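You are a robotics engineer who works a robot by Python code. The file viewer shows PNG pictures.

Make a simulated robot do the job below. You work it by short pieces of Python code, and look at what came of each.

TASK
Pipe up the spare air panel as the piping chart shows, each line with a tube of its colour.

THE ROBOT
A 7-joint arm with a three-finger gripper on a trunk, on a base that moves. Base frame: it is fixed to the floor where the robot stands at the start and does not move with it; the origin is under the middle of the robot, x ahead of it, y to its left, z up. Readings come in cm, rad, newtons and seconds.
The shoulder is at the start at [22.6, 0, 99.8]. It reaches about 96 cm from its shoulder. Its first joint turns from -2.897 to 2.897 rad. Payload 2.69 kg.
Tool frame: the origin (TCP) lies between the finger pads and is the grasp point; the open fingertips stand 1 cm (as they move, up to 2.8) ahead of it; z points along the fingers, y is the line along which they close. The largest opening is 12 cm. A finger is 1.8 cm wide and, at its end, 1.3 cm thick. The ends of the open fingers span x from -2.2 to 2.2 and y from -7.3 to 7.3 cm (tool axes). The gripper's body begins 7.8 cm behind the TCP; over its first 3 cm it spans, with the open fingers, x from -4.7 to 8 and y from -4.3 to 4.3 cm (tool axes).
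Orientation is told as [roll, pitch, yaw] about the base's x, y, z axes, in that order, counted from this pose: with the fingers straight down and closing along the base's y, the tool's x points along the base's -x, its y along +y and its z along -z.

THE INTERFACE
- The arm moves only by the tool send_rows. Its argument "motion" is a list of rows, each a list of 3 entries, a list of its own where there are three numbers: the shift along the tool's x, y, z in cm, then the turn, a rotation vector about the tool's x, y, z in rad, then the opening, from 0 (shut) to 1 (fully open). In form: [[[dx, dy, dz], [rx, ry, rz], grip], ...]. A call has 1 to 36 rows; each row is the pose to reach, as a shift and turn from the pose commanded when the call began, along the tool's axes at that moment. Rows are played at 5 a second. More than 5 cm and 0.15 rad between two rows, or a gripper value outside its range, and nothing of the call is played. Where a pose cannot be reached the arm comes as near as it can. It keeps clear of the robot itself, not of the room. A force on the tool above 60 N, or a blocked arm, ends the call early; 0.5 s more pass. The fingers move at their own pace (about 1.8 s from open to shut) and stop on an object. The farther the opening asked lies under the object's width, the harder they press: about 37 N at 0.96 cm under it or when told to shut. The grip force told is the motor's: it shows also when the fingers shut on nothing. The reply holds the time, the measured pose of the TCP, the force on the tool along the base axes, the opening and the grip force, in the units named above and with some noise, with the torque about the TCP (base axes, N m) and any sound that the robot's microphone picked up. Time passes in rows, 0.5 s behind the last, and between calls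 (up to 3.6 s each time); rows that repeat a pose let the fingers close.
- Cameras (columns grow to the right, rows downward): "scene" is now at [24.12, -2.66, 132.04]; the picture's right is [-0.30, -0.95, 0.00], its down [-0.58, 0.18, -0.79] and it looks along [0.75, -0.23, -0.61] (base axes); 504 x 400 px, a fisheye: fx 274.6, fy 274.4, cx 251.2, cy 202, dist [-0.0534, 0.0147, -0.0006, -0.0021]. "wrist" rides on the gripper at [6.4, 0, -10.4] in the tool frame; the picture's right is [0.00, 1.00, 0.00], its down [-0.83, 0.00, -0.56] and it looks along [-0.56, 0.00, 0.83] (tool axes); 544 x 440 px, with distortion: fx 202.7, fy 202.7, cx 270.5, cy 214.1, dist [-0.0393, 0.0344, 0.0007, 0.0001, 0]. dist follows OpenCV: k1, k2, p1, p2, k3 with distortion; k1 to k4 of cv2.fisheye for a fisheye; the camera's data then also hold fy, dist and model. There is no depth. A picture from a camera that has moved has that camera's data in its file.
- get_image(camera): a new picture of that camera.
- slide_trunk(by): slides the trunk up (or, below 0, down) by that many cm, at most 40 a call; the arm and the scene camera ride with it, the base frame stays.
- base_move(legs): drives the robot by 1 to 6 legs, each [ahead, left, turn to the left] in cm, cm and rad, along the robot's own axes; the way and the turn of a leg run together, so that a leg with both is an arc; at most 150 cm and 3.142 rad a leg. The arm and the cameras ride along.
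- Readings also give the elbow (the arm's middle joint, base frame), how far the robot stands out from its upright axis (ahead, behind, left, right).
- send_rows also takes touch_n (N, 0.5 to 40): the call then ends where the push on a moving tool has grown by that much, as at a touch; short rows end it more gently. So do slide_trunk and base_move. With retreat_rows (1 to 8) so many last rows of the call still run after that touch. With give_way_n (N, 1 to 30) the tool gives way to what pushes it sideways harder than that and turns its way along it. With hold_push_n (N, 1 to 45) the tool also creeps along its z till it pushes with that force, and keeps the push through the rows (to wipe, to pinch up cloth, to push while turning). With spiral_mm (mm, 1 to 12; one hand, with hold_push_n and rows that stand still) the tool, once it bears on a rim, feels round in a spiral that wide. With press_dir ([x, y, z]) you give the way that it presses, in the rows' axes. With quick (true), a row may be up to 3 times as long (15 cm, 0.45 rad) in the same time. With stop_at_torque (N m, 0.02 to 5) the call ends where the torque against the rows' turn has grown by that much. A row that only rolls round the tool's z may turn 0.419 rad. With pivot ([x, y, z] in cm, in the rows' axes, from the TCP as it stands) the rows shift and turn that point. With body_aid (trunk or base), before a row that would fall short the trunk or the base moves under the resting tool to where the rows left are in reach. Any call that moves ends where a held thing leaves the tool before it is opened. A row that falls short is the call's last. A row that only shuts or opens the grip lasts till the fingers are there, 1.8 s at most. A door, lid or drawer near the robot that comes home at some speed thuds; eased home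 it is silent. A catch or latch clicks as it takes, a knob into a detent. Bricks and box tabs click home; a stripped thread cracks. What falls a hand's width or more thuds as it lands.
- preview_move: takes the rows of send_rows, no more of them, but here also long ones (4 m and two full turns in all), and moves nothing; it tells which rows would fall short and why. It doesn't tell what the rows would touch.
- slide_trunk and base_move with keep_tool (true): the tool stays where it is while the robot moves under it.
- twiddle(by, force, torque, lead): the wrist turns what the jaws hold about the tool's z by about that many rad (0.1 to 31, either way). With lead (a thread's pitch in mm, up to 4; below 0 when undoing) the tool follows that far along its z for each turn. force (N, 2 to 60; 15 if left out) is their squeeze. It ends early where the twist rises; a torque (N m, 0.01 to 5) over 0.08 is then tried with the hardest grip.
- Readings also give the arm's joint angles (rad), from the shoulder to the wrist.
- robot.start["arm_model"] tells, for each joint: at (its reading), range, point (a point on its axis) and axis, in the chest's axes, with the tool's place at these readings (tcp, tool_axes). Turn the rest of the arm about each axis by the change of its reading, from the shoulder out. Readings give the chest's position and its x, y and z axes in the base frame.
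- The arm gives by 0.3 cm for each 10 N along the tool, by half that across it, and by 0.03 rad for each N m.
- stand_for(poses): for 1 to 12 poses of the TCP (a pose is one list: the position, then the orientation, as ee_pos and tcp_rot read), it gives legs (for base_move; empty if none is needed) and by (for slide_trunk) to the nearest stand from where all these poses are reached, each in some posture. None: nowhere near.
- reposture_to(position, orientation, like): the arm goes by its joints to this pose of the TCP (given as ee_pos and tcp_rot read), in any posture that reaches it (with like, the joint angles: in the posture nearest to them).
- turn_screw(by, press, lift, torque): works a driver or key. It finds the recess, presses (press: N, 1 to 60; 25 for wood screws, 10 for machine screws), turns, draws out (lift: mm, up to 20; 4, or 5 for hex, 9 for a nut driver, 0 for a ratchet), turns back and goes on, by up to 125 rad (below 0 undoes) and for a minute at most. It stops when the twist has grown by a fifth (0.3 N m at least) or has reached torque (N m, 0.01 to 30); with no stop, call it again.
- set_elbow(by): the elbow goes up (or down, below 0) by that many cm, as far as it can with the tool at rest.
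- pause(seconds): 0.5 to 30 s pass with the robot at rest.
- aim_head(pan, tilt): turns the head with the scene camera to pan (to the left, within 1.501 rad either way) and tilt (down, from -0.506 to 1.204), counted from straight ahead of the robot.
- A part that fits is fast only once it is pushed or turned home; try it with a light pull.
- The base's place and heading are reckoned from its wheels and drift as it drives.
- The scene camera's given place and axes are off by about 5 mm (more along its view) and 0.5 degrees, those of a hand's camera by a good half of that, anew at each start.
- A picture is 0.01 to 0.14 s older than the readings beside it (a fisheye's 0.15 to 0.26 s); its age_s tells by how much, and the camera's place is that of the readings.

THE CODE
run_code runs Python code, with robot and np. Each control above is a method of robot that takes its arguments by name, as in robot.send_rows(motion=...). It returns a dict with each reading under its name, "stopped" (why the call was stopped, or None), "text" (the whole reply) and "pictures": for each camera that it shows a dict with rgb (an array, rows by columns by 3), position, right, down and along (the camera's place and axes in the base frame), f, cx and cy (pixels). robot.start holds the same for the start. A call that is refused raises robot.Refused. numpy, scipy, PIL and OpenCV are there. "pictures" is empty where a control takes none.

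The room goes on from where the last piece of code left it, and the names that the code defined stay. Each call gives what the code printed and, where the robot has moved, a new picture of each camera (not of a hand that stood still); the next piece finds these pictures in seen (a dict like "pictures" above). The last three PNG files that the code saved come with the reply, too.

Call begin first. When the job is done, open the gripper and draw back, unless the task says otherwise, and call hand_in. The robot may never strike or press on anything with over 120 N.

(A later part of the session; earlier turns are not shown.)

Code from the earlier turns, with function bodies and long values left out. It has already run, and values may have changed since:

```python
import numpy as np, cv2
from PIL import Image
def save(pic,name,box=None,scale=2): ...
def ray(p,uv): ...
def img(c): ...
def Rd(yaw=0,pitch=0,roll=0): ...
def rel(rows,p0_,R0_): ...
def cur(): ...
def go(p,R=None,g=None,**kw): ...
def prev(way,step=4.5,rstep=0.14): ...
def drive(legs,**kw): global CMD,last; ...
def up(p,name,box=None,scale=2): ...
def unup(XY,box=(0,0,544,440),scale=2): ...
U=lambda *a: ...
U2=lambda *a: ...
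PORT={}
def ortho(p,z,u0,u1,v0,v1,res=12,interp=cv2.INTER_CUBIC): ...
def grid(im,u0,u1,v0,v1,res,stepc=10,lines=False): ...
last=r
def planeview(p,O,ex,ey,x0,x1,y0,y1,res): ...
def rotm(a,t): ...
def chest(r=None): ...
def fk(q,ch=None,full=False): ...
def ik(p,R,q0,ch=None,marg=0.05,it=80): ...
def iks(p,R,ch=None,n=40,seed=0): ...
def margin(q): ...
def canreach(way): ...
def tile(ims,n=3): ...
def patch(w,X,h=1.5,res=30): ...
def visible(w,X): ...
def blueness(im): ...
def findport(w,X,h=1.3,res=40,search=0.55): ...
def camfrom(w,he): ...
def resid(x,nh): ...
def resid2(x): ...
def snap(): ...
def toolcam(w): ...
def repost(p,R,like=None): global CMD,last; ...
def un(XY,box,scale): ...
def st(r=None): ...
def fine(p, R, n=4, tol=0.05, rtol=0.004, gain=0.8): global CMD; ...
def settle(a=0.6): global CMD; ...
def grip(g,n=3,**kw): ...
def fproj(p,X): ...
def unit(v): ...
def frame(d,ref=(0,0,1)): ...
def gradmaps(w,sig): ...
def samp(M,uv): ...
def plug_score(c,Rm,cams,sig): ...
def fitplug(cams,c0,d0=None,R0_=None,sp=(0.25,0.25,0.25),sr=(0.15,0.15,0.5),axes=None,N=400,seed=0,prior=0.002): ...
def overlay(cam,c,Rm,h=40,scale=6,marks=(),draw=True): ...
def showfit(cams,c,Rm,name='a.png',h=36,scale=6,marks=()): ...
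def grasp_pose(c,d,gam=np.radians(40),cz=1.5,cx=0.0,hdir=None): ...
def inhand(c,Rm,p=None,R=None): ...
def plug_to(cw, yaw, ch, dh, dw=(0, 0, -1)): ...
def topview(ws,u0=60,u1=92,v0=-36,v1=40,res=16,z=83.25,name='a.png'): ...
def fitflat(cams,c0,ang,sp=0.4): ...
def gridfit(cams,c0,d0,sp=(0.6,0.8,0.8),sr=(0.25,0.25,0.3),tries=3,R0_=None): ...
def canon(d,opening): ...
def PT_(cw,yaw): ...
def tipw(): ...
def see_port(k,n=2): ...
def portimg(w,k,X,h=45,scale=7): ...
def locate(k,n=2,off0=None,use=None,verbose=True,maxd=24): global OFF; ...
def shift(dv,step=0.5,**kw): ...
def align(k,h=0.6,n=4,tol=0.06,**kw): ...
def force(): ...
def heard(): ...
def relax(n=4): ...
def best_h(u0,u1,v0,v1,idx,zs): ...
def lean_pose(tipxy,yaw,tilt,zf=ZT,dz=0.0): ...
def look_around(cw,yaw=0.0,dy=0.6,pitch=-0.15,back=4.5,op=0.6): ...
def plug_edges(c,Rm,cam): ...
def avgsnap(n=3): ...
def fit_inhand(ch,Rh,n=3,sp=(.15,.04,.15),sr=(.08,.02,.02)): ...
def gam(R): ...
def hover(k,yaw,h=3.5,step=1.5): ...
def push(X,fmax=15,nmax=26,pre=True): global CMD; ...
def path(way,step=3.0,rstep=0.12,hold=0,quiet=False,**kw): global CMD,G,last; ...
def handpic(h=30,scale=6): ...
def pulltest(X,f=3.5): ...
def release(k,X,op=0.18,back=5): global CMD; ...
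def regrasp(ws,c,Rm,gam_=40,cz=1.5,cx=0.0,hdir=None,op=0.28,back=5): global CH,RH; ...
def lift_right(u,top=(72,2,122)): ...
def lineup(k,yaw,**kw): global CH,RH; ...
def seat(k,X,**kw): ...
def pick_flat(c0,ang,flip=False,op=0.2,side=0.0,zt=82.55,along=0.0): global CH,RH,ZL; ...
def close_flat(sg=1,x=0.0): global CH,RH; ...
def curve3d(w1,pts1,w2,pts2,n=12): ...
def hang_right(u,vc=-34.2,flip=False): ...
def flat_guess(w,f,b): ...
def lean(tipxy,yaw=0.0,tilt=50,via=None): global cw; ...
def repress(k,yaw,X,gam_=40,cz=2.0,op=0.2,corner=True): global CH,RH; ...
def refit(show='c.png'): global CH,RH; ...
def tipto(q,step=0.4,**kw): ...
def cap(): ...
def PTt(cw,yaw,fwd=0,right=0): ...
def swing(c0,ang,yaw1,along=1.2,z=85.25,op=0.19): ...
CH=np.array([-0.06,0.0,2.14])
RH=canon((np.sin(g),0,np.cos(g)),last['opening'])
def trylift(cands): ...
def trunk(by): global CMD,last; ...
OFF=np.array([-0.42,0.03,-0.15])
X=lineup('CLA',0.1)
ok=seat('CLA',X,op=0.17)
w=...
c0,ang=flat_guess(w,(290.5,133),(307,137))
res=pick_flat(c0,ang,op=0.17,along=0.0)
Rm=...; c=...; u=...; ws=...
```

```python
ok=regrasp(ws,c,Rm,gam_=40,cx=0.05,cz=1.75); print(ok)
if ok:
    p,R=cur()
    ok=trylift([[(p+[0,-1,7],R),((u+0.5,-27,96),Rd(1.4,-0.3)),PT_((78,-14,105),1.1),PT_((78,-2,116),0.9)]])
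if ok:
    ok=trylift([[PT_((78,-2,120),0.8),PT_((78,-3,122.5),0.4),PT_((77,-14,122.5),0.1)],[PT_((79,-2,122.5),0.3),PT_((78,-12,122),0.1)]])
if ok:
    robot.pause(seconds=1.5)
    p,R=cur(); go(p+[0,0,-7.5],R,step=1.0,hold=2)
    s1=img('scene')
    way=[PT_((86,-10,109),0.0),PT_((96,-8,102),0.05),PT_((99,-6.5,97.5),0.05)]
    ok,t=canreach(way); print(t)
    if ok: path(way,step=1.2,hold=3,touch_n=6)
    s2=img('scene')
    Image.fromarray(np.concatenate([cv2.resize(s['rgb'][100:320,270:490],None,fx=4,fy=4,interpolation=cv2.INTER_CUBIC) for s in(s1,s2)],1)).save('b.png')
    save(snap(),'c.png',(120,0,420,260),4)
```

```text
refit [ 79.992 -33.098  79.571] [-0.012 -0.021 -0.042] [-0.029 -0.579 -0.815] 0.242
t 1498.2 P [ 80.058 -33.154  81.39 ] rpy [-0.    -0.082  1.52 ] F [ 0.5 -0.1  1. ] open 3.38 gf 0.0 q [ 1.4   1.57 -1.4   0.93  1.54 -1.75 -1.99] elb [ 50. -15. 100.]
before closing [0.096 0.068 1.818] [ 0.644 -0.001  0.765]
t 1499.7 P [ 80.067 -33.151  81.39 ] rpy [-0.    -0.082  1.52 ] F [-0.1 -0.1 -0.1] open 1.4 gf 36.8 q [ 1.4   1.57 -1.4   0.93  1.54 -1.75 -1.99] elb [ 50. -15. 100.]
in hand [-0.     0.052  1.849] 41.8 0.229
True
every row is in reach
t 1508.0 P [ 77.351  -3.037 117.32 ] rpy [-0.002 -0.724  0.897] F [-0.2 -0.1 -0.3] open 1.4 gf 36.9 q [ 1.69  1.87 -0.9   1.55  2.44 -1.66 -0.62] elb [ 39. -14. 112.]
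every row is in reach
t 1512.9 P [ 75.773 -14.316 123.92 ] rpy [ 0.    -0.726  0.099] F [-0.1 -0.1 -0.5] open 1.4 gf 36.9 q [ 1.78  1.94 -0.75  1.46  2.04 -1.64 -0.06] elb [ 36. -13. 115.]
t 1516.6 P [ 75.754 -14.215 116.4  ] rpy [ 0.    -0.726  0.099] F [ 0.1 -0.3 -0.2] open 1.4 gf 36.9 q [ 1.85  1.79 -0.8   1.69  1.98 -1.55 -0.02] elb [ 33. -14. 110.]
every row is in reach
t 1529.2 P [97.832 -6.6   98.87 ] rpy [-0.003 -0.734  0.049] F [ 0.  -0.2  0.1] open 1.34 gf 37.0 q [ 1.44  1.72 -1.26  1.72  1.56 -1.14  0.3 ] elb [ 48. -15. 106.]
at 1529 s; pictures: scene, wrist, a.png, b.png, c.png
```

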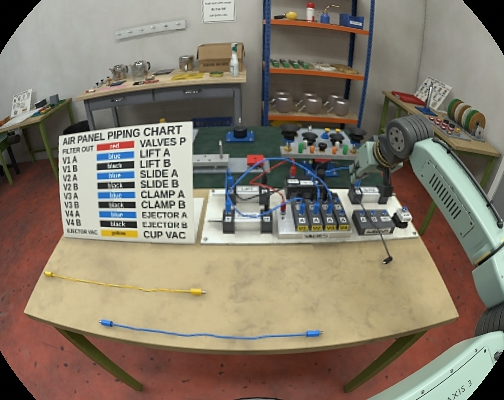

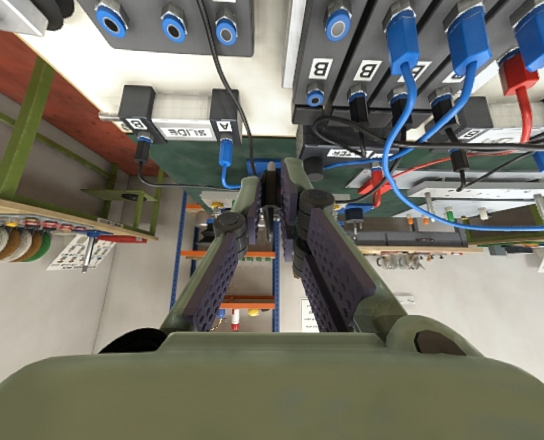

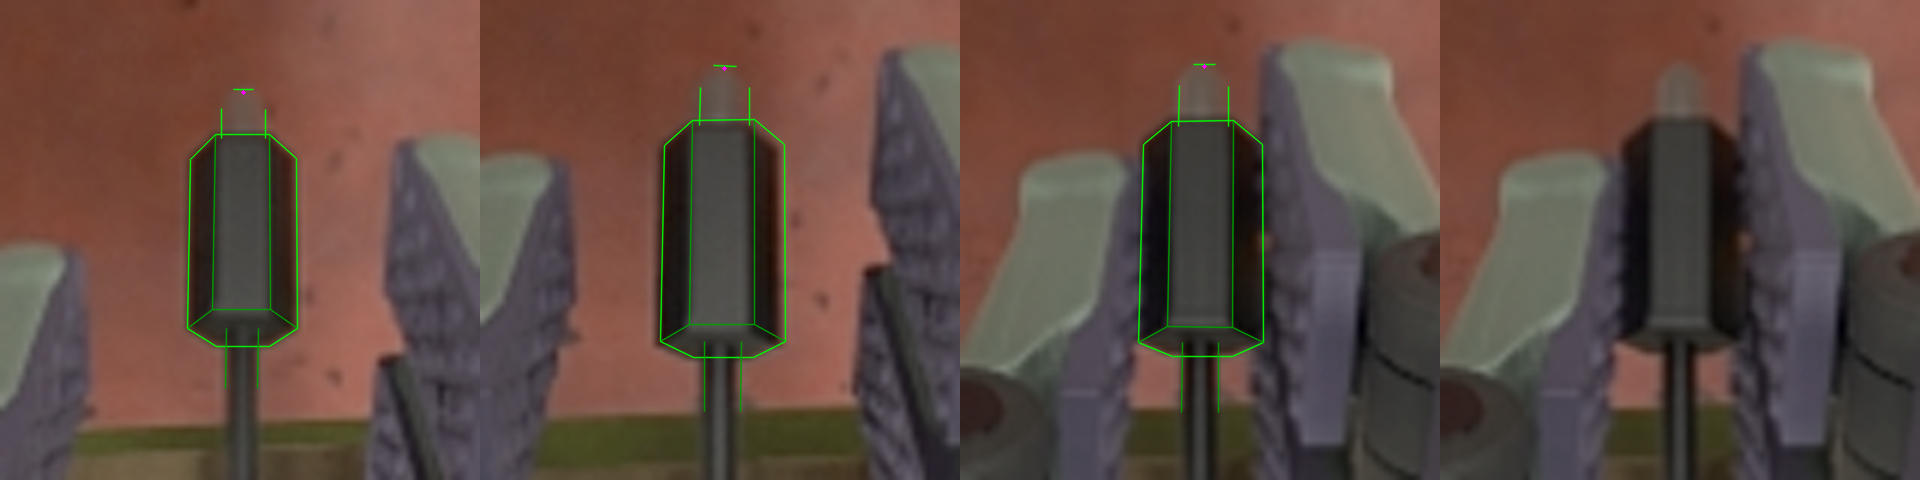

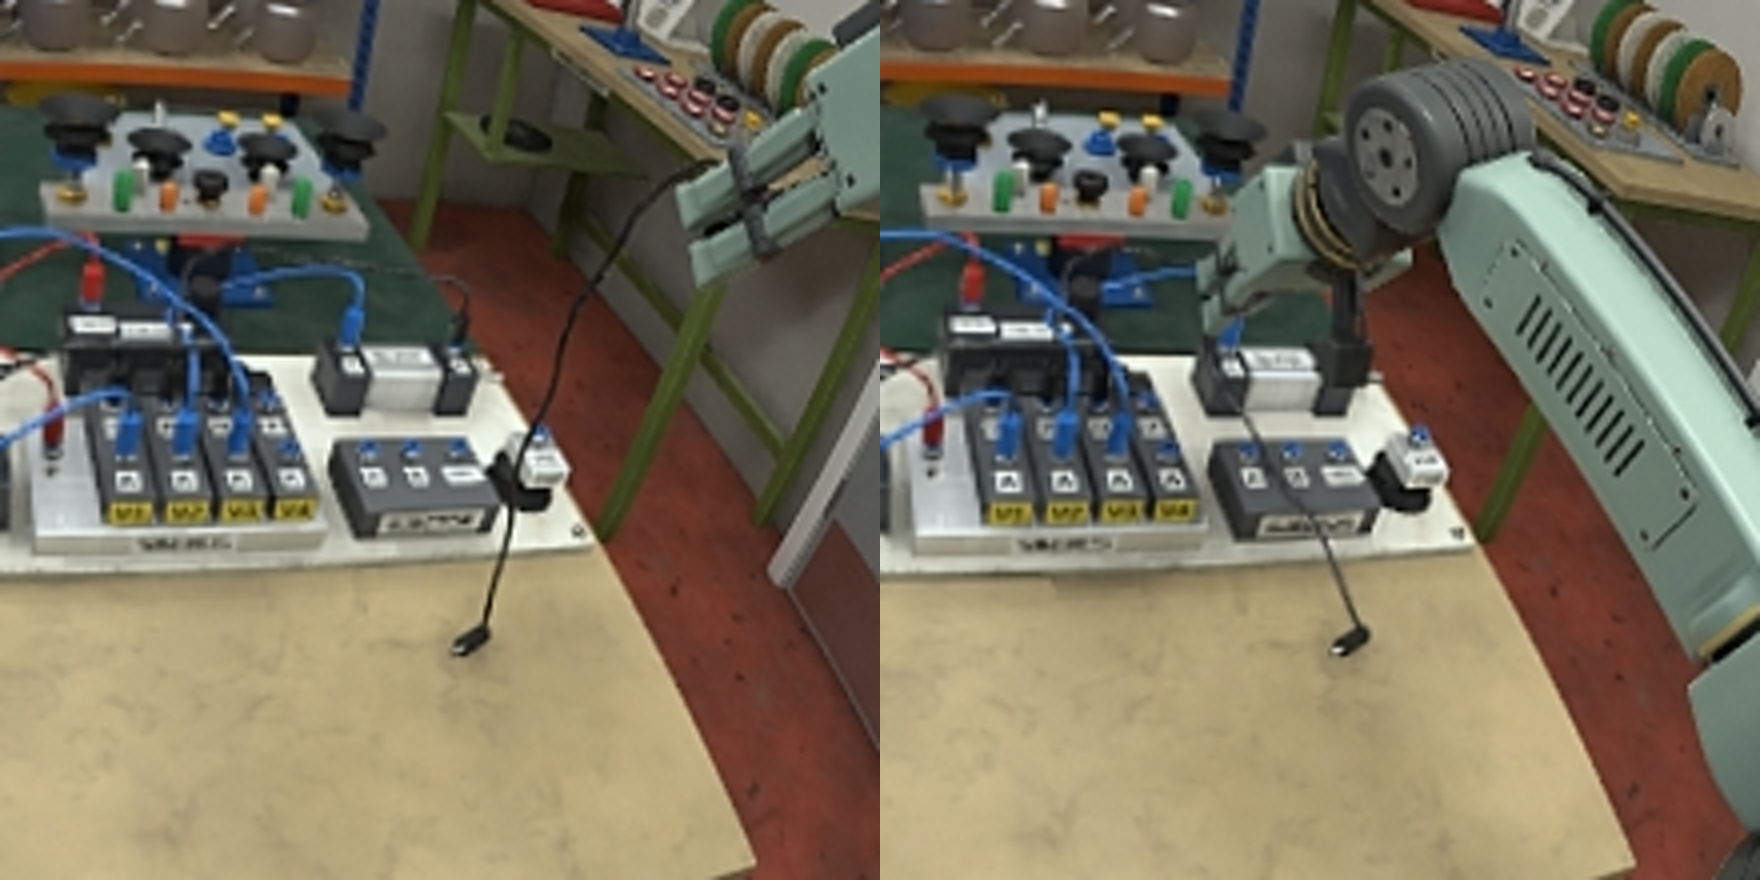

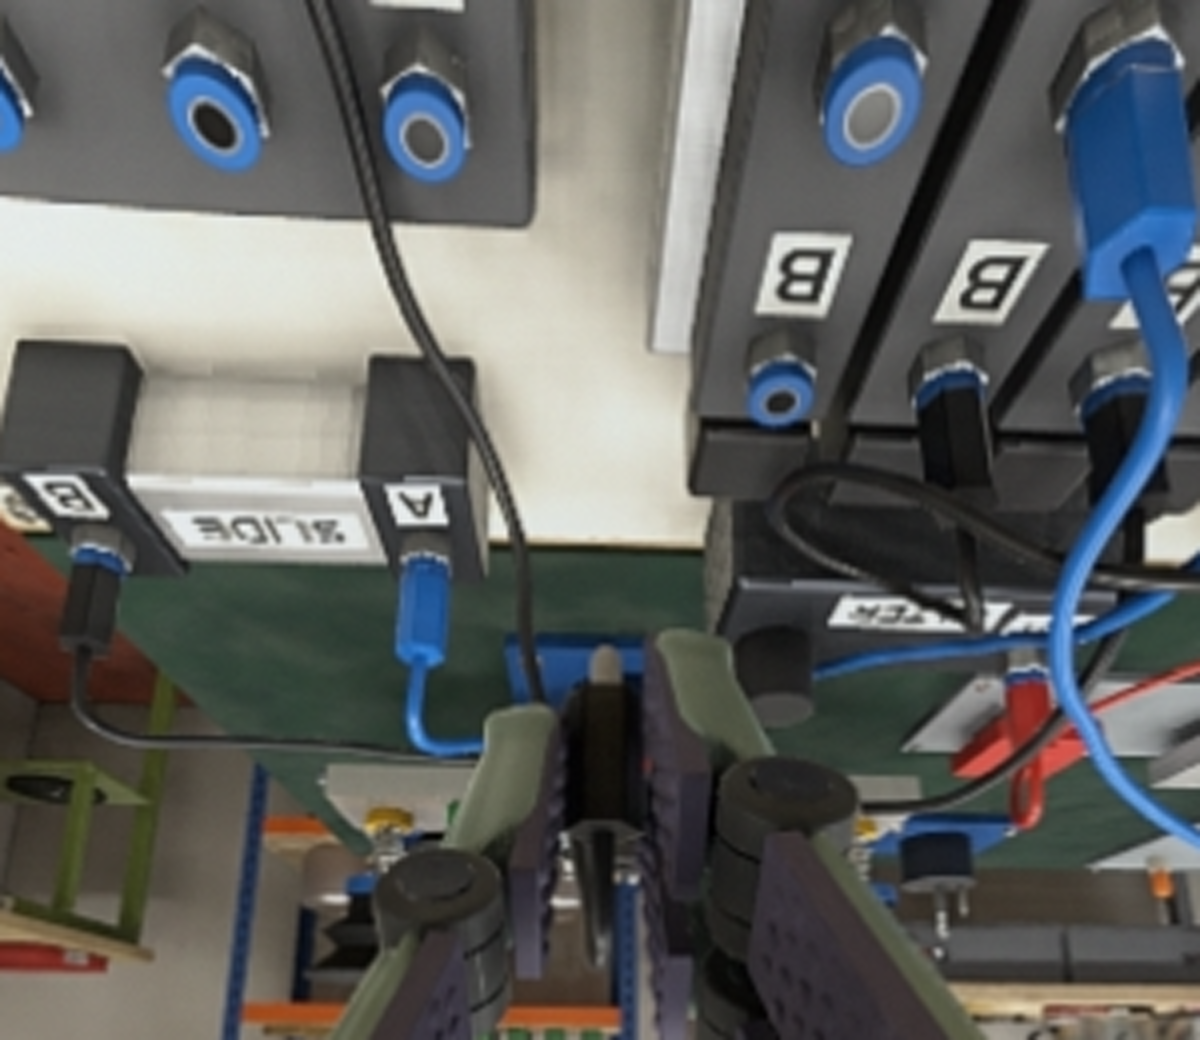

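```python
wA=snap(); refit(show='c.png')
r=go(*PT_((99.6,-6.5,93.0),0.1),step=0.8,hold=2,touch_n=5); settle(); wB=snap(); save(wB,'b.png',(120,0,420,260),4)
```

```text
[([-0.08, 0.01, 2.17], 44.4, 0.216), ([-0.08, 0.01, 2.17], 44.9, 0.216), ([0.0, 0.0, 2.12], 51.4, 0.217)] was [-0.     0.052  1.849] 41.8
t 1531.6 P [98.116 -6.691 94.44 ] rpy [-0.001 -0.839  0.105] F [-0.1  0.2 -0.4] open 1.34 gf 36.4 q [ 1.5   1.6  -1.33  1.81  1.47 -0.98  0.25] elb [ 46. -16. 102.]
at 1532 s; pictures: scene, wrist, c.png, b.png
```

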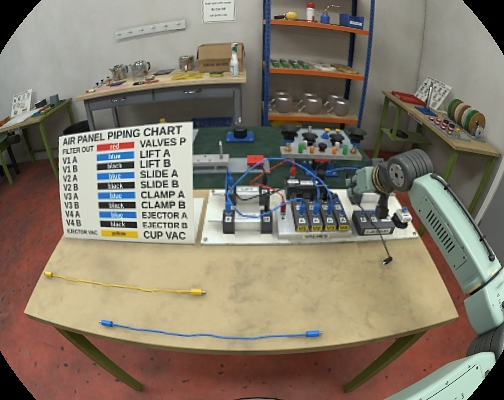

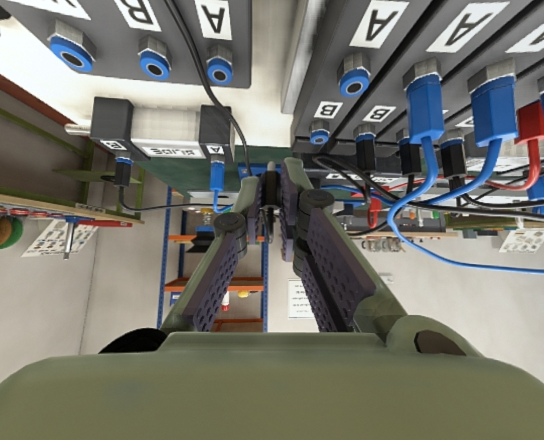

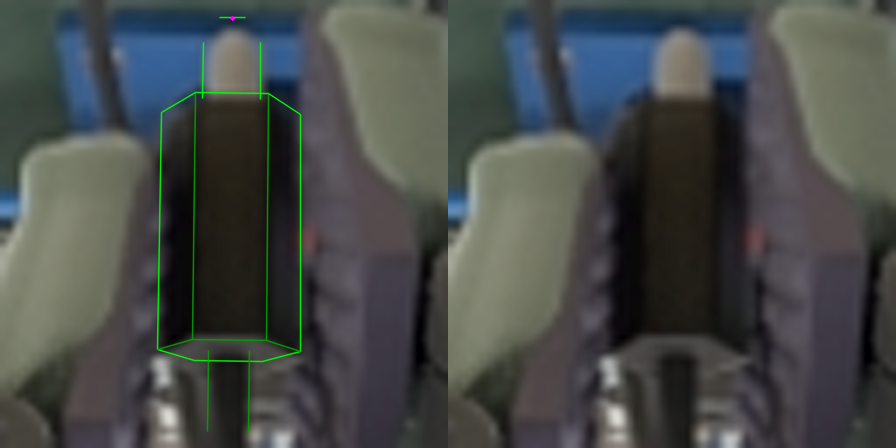

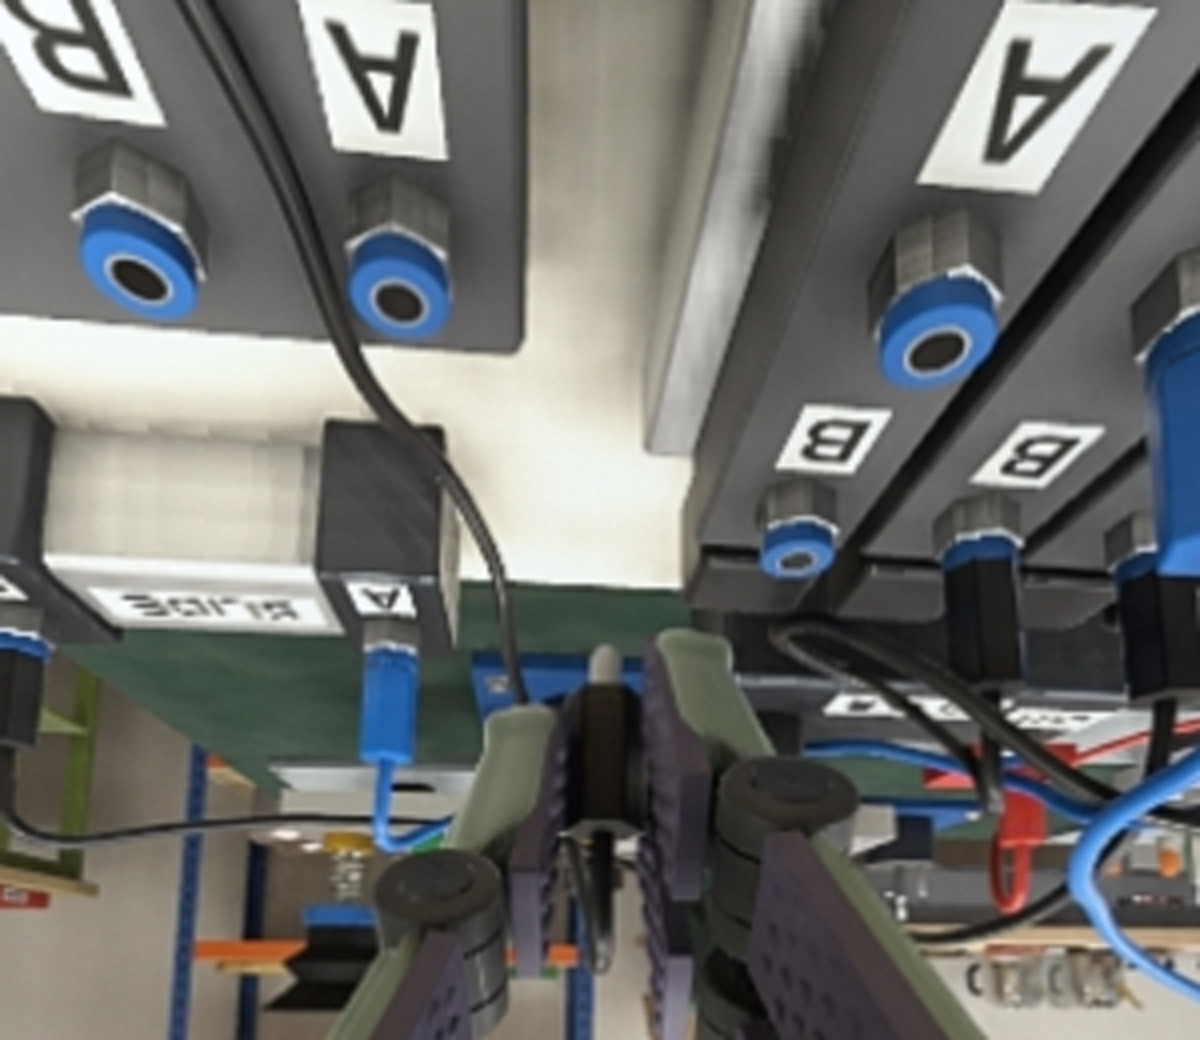

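```python
def tri2(w1,p1,w2,p2):
    d1=ray(w1,p1); d2=ray(w2,p2); t=np.linalg.lstsq(np.c_[d1,-d2],w2['position']-w1['position'],rcond=None)[0]
    return w1['position']+d1*t[0],w2['position']+d2*t[1]
print(tri2(wA,(313.8,130),wB,(313.8,158.8)))
w=toolcam(avgsnap(6)); ims=[]
for g0,c0_ in [(40,(-0.1,0.01,1.9)),(43,(-0.08,0.01,2.0)),(45,(-0.08,0.01,2.17))]:
    g=np.radians(g0)
    c_,R_,s_=fitplug([w],np.array(c0_),R0_=canon((np.sin(g),0,np.cos(g)),1.4),sp=(.08,.03,.08),sr=(.06,.012,.02),prior=0.001)
    print(c_,gam(R_),R_[:,2],round(s_,3)); ims.append(overlay(w,c_,R_,32,7))
ims.append(overlay(w,c_,None,32,7))
Image.fromarray(np.concatenate(ims,1)).save('c.png')
```

```text
(array([104.267,  -1.714,  88.573]), array([104.281,  -1.747,  88.578]))
[-0.047  0.038  1.947] 39.2 [ 0.631 -0.013  0.775] 0.215
[-0.06   0.013  2.045] 42.4 [0.675 0.004 0.738] 0.218
[-0.118  0.013  2.254] 46.2 [0.722 0.001 0.692] 0.221
at 1532 s; pictures: c.png
```

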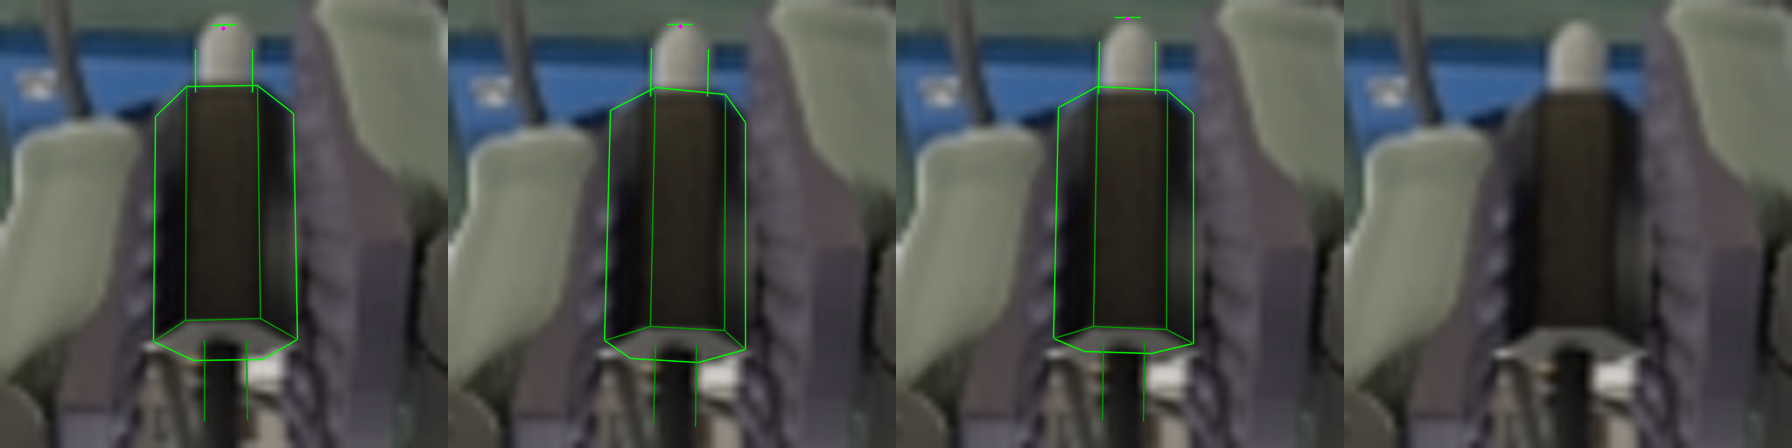

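```python
CH=np.array([-0.03,0.03,1.91]); g=np.radians(42); RH=canon((np.sin(g),0,np.cos(g)),1.4)
OFF=np.array([-0.42,-0.03,-0.16])
go(*PT_((99.6,-6.0,94.5),0.15),step=0.8,touch_n=5,quiet=True)
r=go(*PT_(PORT['V4B']+OFF+[0,0,2.2+3.2],0.15),step=0.8,hold=2,touch_n=5); settle()
X=lineup('V4B',0.15); print(X,CH,RH[:,2],gam(RH))
```

```text
t 1534.6 P [98.413 -3.077 95.84 ] rpy [ 0.004 -0.735  0.146] F [-0.2 -0.3 -0.1] open 1.34 gf 37.3 q [ 1.42  1.68 -1.31  1.78  1.56 -1.09  0.26] elb [ 49. -15. 104.]
off [-0.351  0.02  -0.21 ] rot [-0.005  0.001  0.   ] sd [0.028 0.011 0.03 ] {'V4A': [-0.2, 0.0], 'V4B': [0.1, 0.1], 'EJA': [0.0, -0.1], 'EJB': [0.0, -0.0]}
in hand [-0.067  0.015  2.001] 42.4 0.221 was [-0.03  0.03  1.91] 42.0
off [-0.413 -0.152 -0.134] rot [-0.006  0.001 -0.   ] sd [0.027 0.01  0.026] {'V4A': [-0.1, 0.0], 'V4B': [0.0, 0.0], 'EJA': [-0.0, -0.2], 'EJB': [0.0, 0.0]}
  tip error [0.057 0.07  0.068]
off [-0.336 -0.075 -0.217] rot [-0.006  0.002 -0.001] sd [0.027 0.01  0.025] {'V4A': [-0.2, -0.0], 'V4B': [0.1, 0.1], 'EJA': [0.1, -0.1], 'EJB': [0.0, -0.0]}
  tip error [ 0.005  0.009 -0.007] axis [-0.002  0.003 -1.   ]
[99.744 -3.012 89.045] [-0.049  0.022  1.956] [0.672 0.001 0.741] 42.2
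at 1537 s; pictures: scene, wrist, a.png
```

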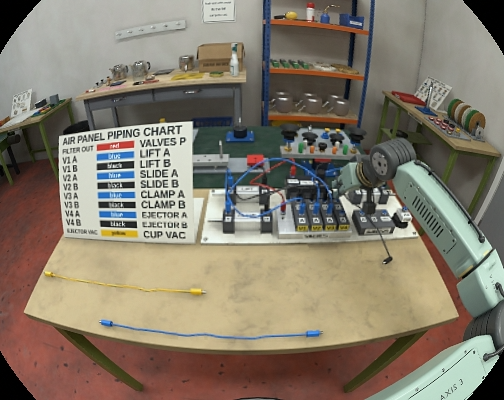

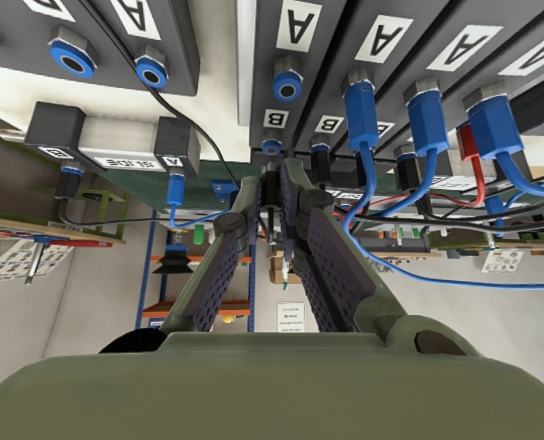

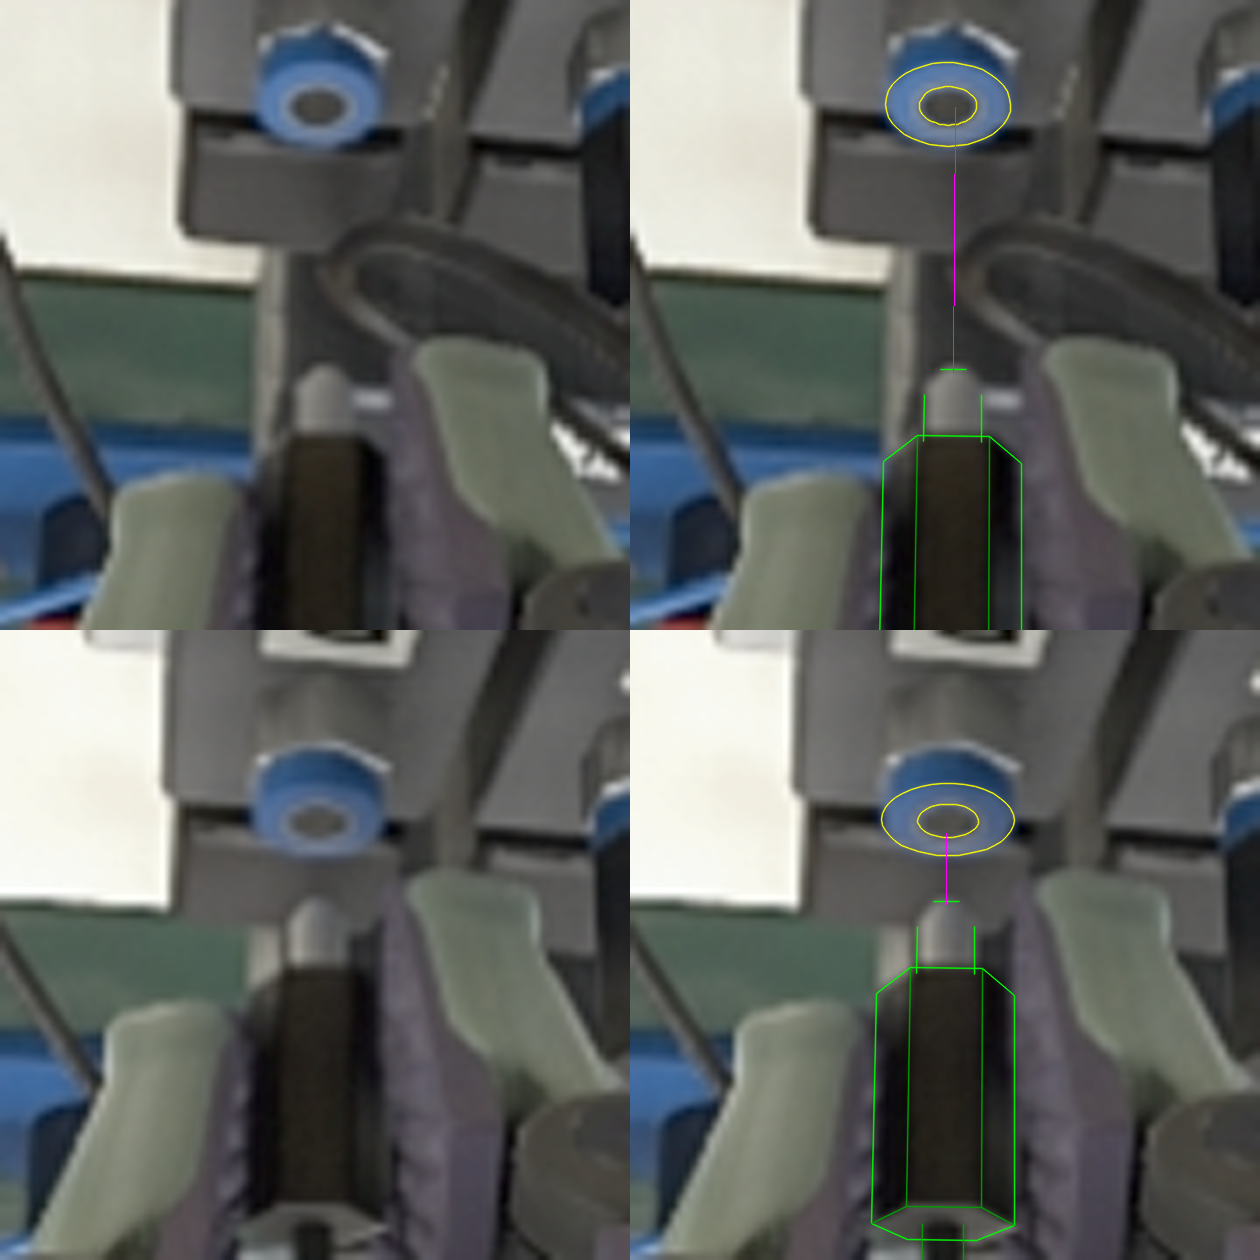

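```python
ok=seat('V4B',X,op=0.17)
if ok:
    p,R=cur()
    path([(p+[-5,-2,6],R),((84,-12,102),Rd(0,-0.2),0.6)],step=2,hold=2); settle()
    w=snap(); save(w,'b.png',None,2)
```

```text
0 [0.255 0.13  0.137] [ 0.3  0.2 -0.1] 1.34 []
1 [ 0.158 -0.058 -0.233] [-1.5 -0.8  0.9] 1.34 []
2 [ 0.031 -0.013 -0.229] [-0.3 -0.8  2.2] 1.34 []
3 [ 0.146 -0.052 -0.302] [ 1.1 -0.7  3.7] 1.34 []
4 [ 0.154 -0.05  -0.333] [-1.9 -0.3  5.6] 1.34 []
5 [ 0.182  0.006 -0.417] [ 0.9 -1.   6.7] 1.34 []
6 [ 0.109  0.045 -0.534] [ 1.  -1.   8.2] 1.34 []
7 [ 0.182  0.067 -0.581] [ 1.1 -1.  10.7] 1.34 []
8 [ 0.017  0.082 -0.56 ] [ 1.4 -1.9 12.2] 1.34 []
9 [ 0.178  0.041 -0.927] [-0.8 -0.8  9.2] 1.34 ['heard: snap']
10 [ 0.182  0.04  -0.965] [-1.6 -0.4 11.2] 1.34 []
11 [ 0.181  0.043 -0.967] [ 1.  -0.9 12.9] 1.34 []
12 [ 0.182  0.036 -0.967] [-1.2 -1.  16.2] 1.34 []
snapped True
pull [-1.6  0.6 -7.6] moved [-0.01   0.014  0.009] []
holds True
relaxed [-1.   0.2  1.9]
t 1560.6 P [95.108 -3.722 95.17 ] rpy [ 0.001 -0.736  0.145] F [ 0.1 -0.2 -0.6] open 2.02 gf 0.0 q [ 1.51  1.66 -1.29  1.87  1.56 -1.09  0.27] elb [ 46. -16. 104.]
t 1563.2 P [ 83.654 -12.079 102.17 ] rpy [ 0.003 -0.204  0.004] F [-0.3 -0.4  0.3] open 7.25 gf 0.0 q [ 1.54  1.92 -1.25  1.57  1.92 -1.67  0.13] elb [ 45. -14. 113.]
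at 1563 s; pictures: scene, wrist, a.png, b.png
```

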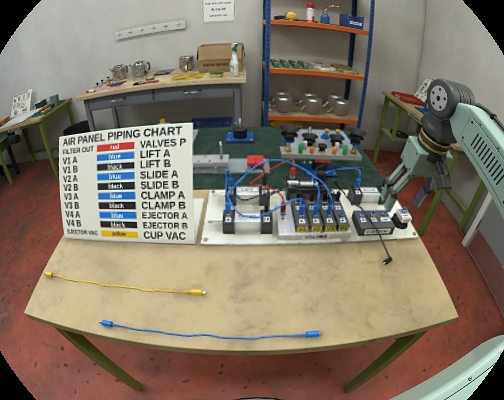

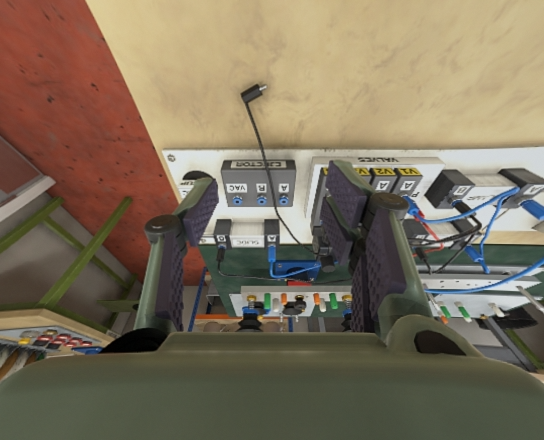

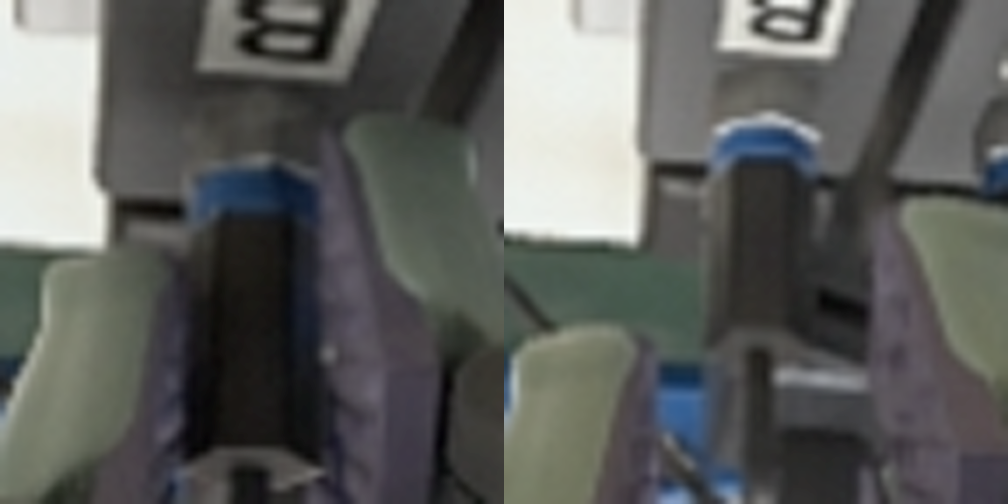

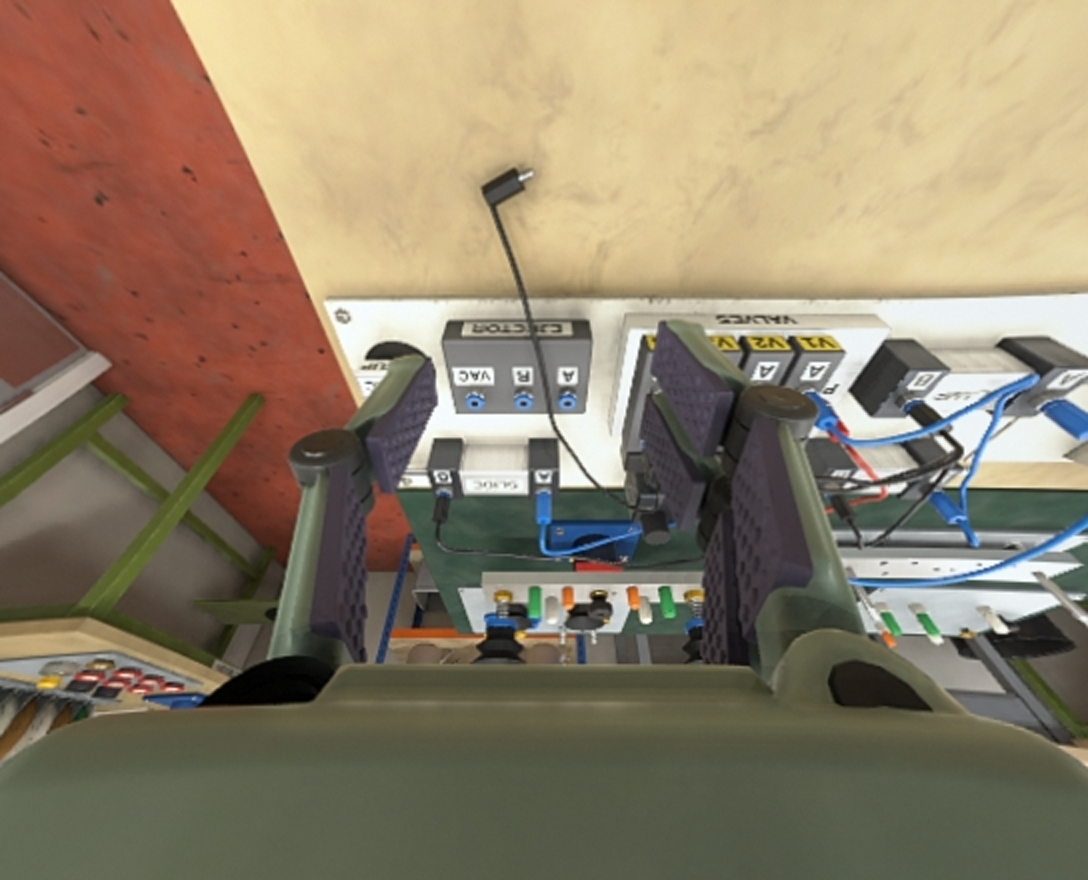

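```python
c0,ang=flat_guess(w,(259.5,88.5),(243.5,97))
go((c0[0],c0[1],90),Rd(ang-np.pi),0.3,step=2,hold=3,quiet=True); settle()
w1=snap(); c,Rm,sc=fitplug([w1],np.array([c0[0],c0[1],83.15]),(np.cos(ang),np.sin(ang),0),sp=(0.4,0.4,0.02),sr=(0.01,0.15,0.01)); print(c,Rm[:,2],sc)
w=swing(c,np.arctan2(Rm[1,2],Rm[0,2]),0.35)
```

```text
guess [ 82.548 -14.397  83.2  ] 2.020882251370404
[ 82.769 -14.442  83.148] [-0.475  0.88  -0.003] 0.23468215673091256
[ 82.143 -13.314  85.35 ] False
False
at 1576 s; pictures: scene, wrist, b.png
```

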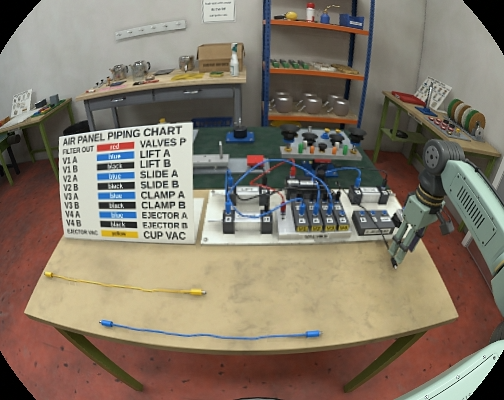

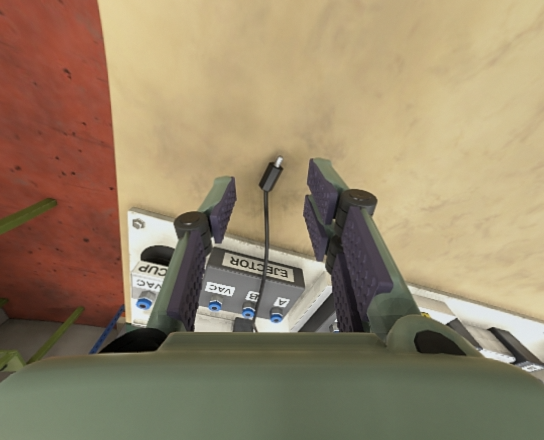

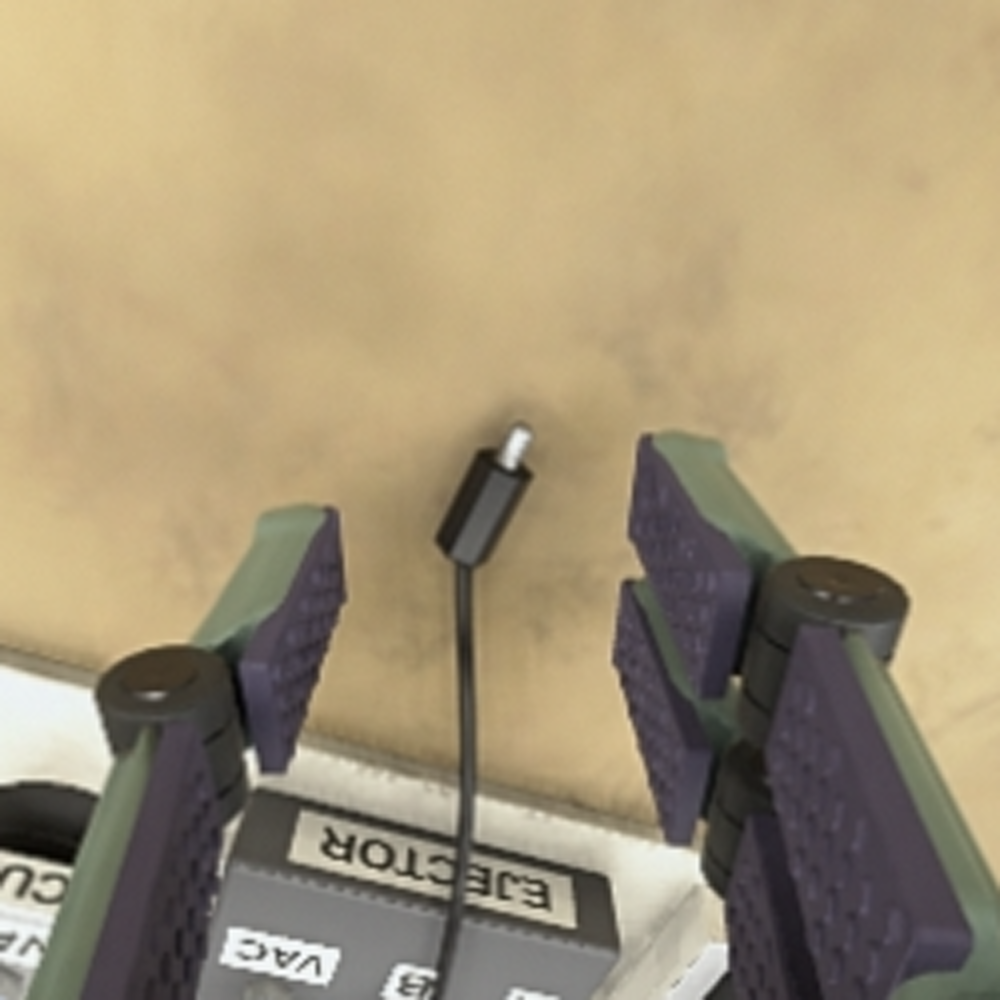

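```python
bx=(150,50,400,300)
c0,ang=flat_guess(w,un((507,462),bx,4),un((458,556),bx,4))
res=pick_flat(c0,ang,op=0.2,along=-0.3)
if res and 1.1<last['opening']<1.5:
    Image.open('a.png').save('d.png')
    out=lean((87.2,-16.3),0.25,via=[((85,-16,91),Rd(0.25,-0.4)),((88,-18,95),Rd(0.25,-0.6)),((88.5,-17.3,91),Rd(0.25,-0.8))])
    if out: ws,c,Rm=out
```

```text
guess [ 82.203 -16.023  83.2  ] 3.058031656849426
plug [ 82.105 -16.113  83.146] [-0.995  0.095  0.   ] 0.23
plug [ 82.187 -16.054  83.14 ] [-0.995  0.098  0.004] 0.213
t 1581.0 P [ 82.409 -16.017  84.82 ] rpy [ 0.    -0.006 -0.092] F [ 0.  -0.1  0.2] open 2.44 gf 0.0 q [ 1.51  1.74 -1.52  1.59  1.74 -1.61  0.18] elb [ 46. -16. 106.]
   > stopped in row 13: the force on the tool changed by as much as was asked; the commanded pose now lies on the row's line, as far along as the tool got
down at [ 82.409 -16.017  84.82 ] expected [ 82.486 -16.083  84.77 ] touched True
t 1582.8 P [ 82.409 -16.017  84.82 ] rpy [ 0.    -0.006 -0.092] F [0.2 0.2 0. ] open 1.38 gf 37.4 q [ 1.51  1.74 -1.52  1.6   1.74 -1.61  0.18] elb [ 46. -16. 106.]
in hand [0.279 0.013 1.659] [ 1.    -0.011 -0.016] 0.195
t 1594.8 P [ 87.186 -16.261  85.37 ] rpy [-0.001 -0.877  0.249] F [ 0.6 -0.4  0.7] open 1.38 gf 37.2 q [ 1.82  1.27 -1.32  1.83  1.61 -1.04 -0.34] elb [ 36. -15.  90.]
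   > stopped in row 9: the force on the tool changed by as much as was asked; the commanded pose now lies on the row's line, as far along as the tool got
set at [ 87.186 -16.261  85.37 ] planned [ 87.347 -16.254  85.616] True
leaning [ 88.157 -16.45   83.897] [-0.733  0.202 -0.649] incl 40.0 0.23 tip z 82.36406968208797
at 1604 s; pictures: scene, wrist, d.png, b.png, c.png
```

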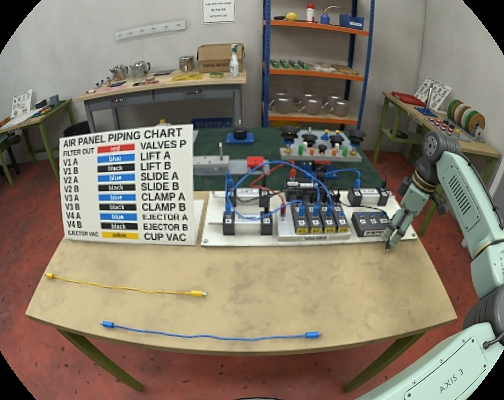

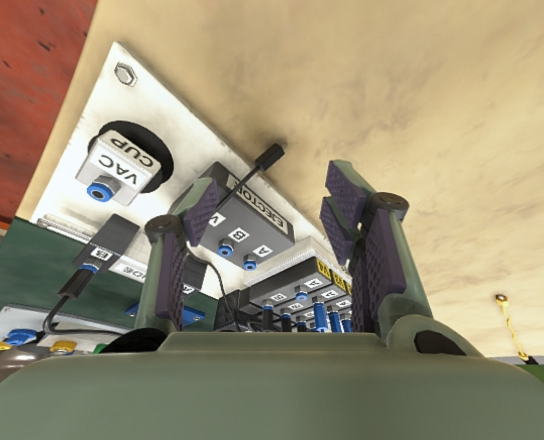

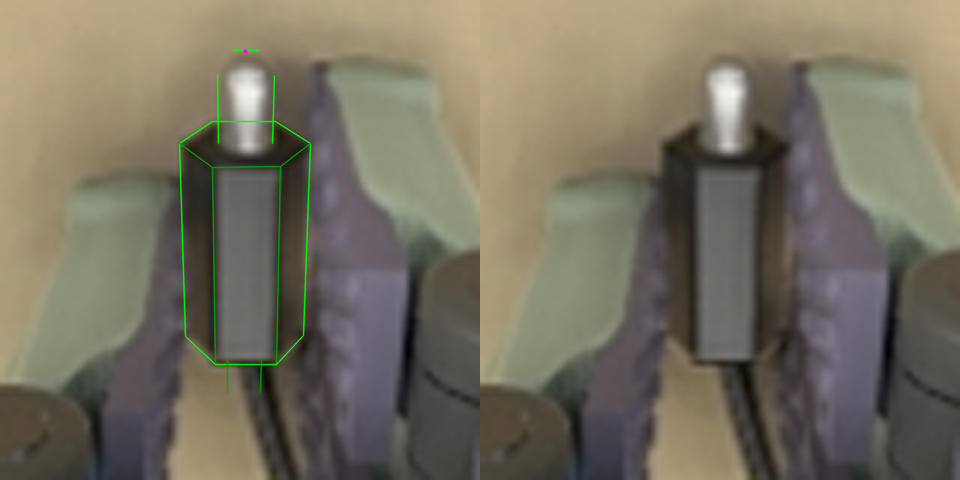

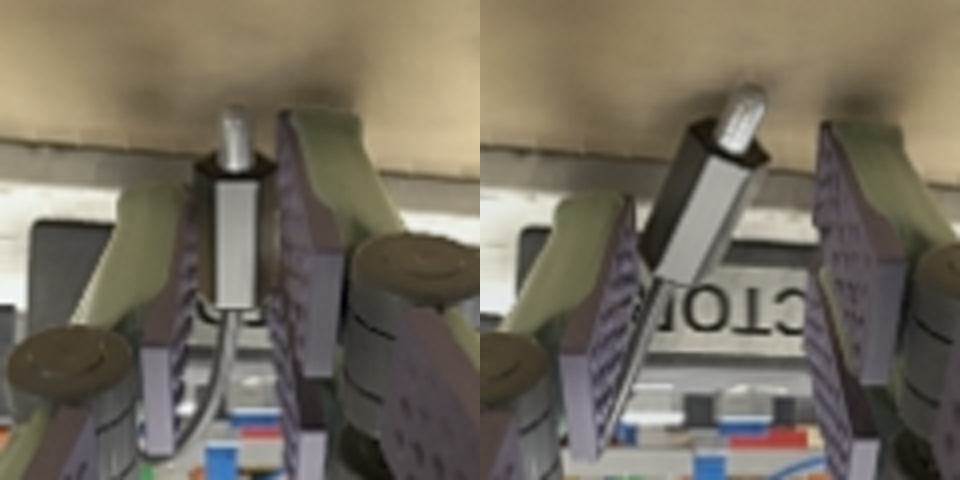

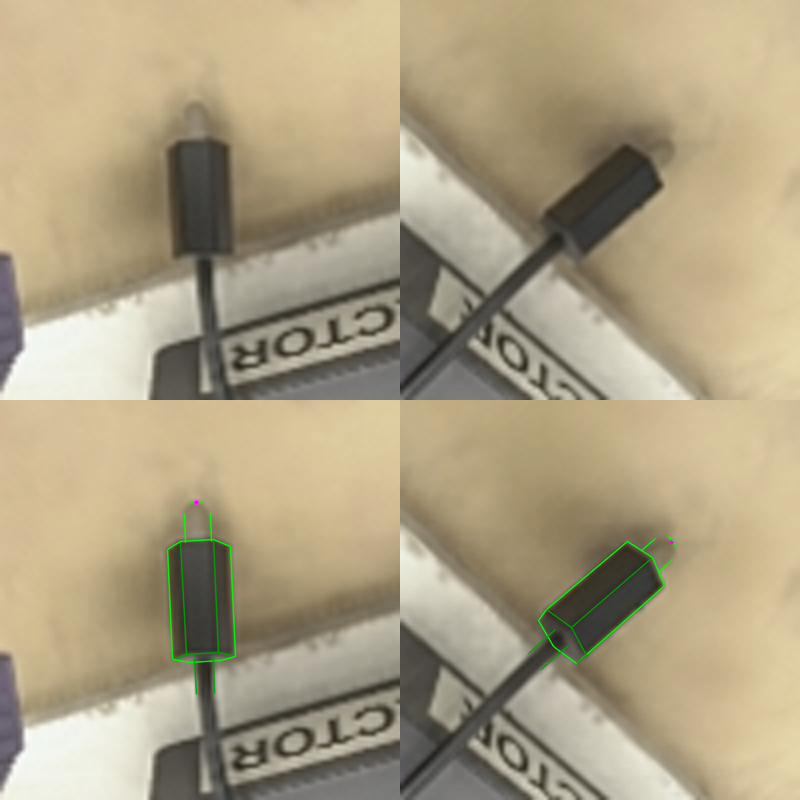

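```python
ok=regrasp(ws,c,Rm,gam_=46,cx=0.05,cz=1.78,op=0.2,back=4.5); print(ok)
if ok:
    p,R=cur()
    way=[(p+[-0.5,0,4],R),PT_((90,-15,98),0.0),PT_((95,-13.5,99),0.05)]
    ok,t=canreach(way); print(t)
    if ok:
        path(way,step=1.3,rstep=0.08,hold=2,touch_n=5); s1=img('scene')
        Image.open('a.png').save('d.png'); refit()
        OFF=np.array([-0.42,-0.05,-0.16])
        r=go(*PT_(PORT['EJB']+OFF+[0,0,2.2+3.5],0.05),step=0.8,hold=2,touch_n=5); settle()
        s2=img('scene')
        Image.fromarray(np.concatenate([cv2.resize(s['rgb'][100:280,280:460],None,fx=5,fy=5,interpolation=cv2.INTER_CUBIC) for s in(s1,s2)],1)).save('b.png')
```

```text
refit [ 88.205 -16.378  83.899] [0.048 0.072 0.002] [-0.74   0.196 -0.644] 0.222
t 1608.8 P [ 88.476 -16.448  85.97 ] rpy [ 0.005  0.071 -0.259] F [-0.9 -0.1  1.9] open 2.43 gf 0.1 q [ 1.28  1.74 -1.54  1.27  1.75 -1.72  0.26] elb [ 54. -13. 106.]
   > stopped in row 6: the force on the tool changed by as much as was asked; the commanded pose now lies on the row's line, as far along as the tool got
False
at 1609 s; pictures: scene, wrist
```

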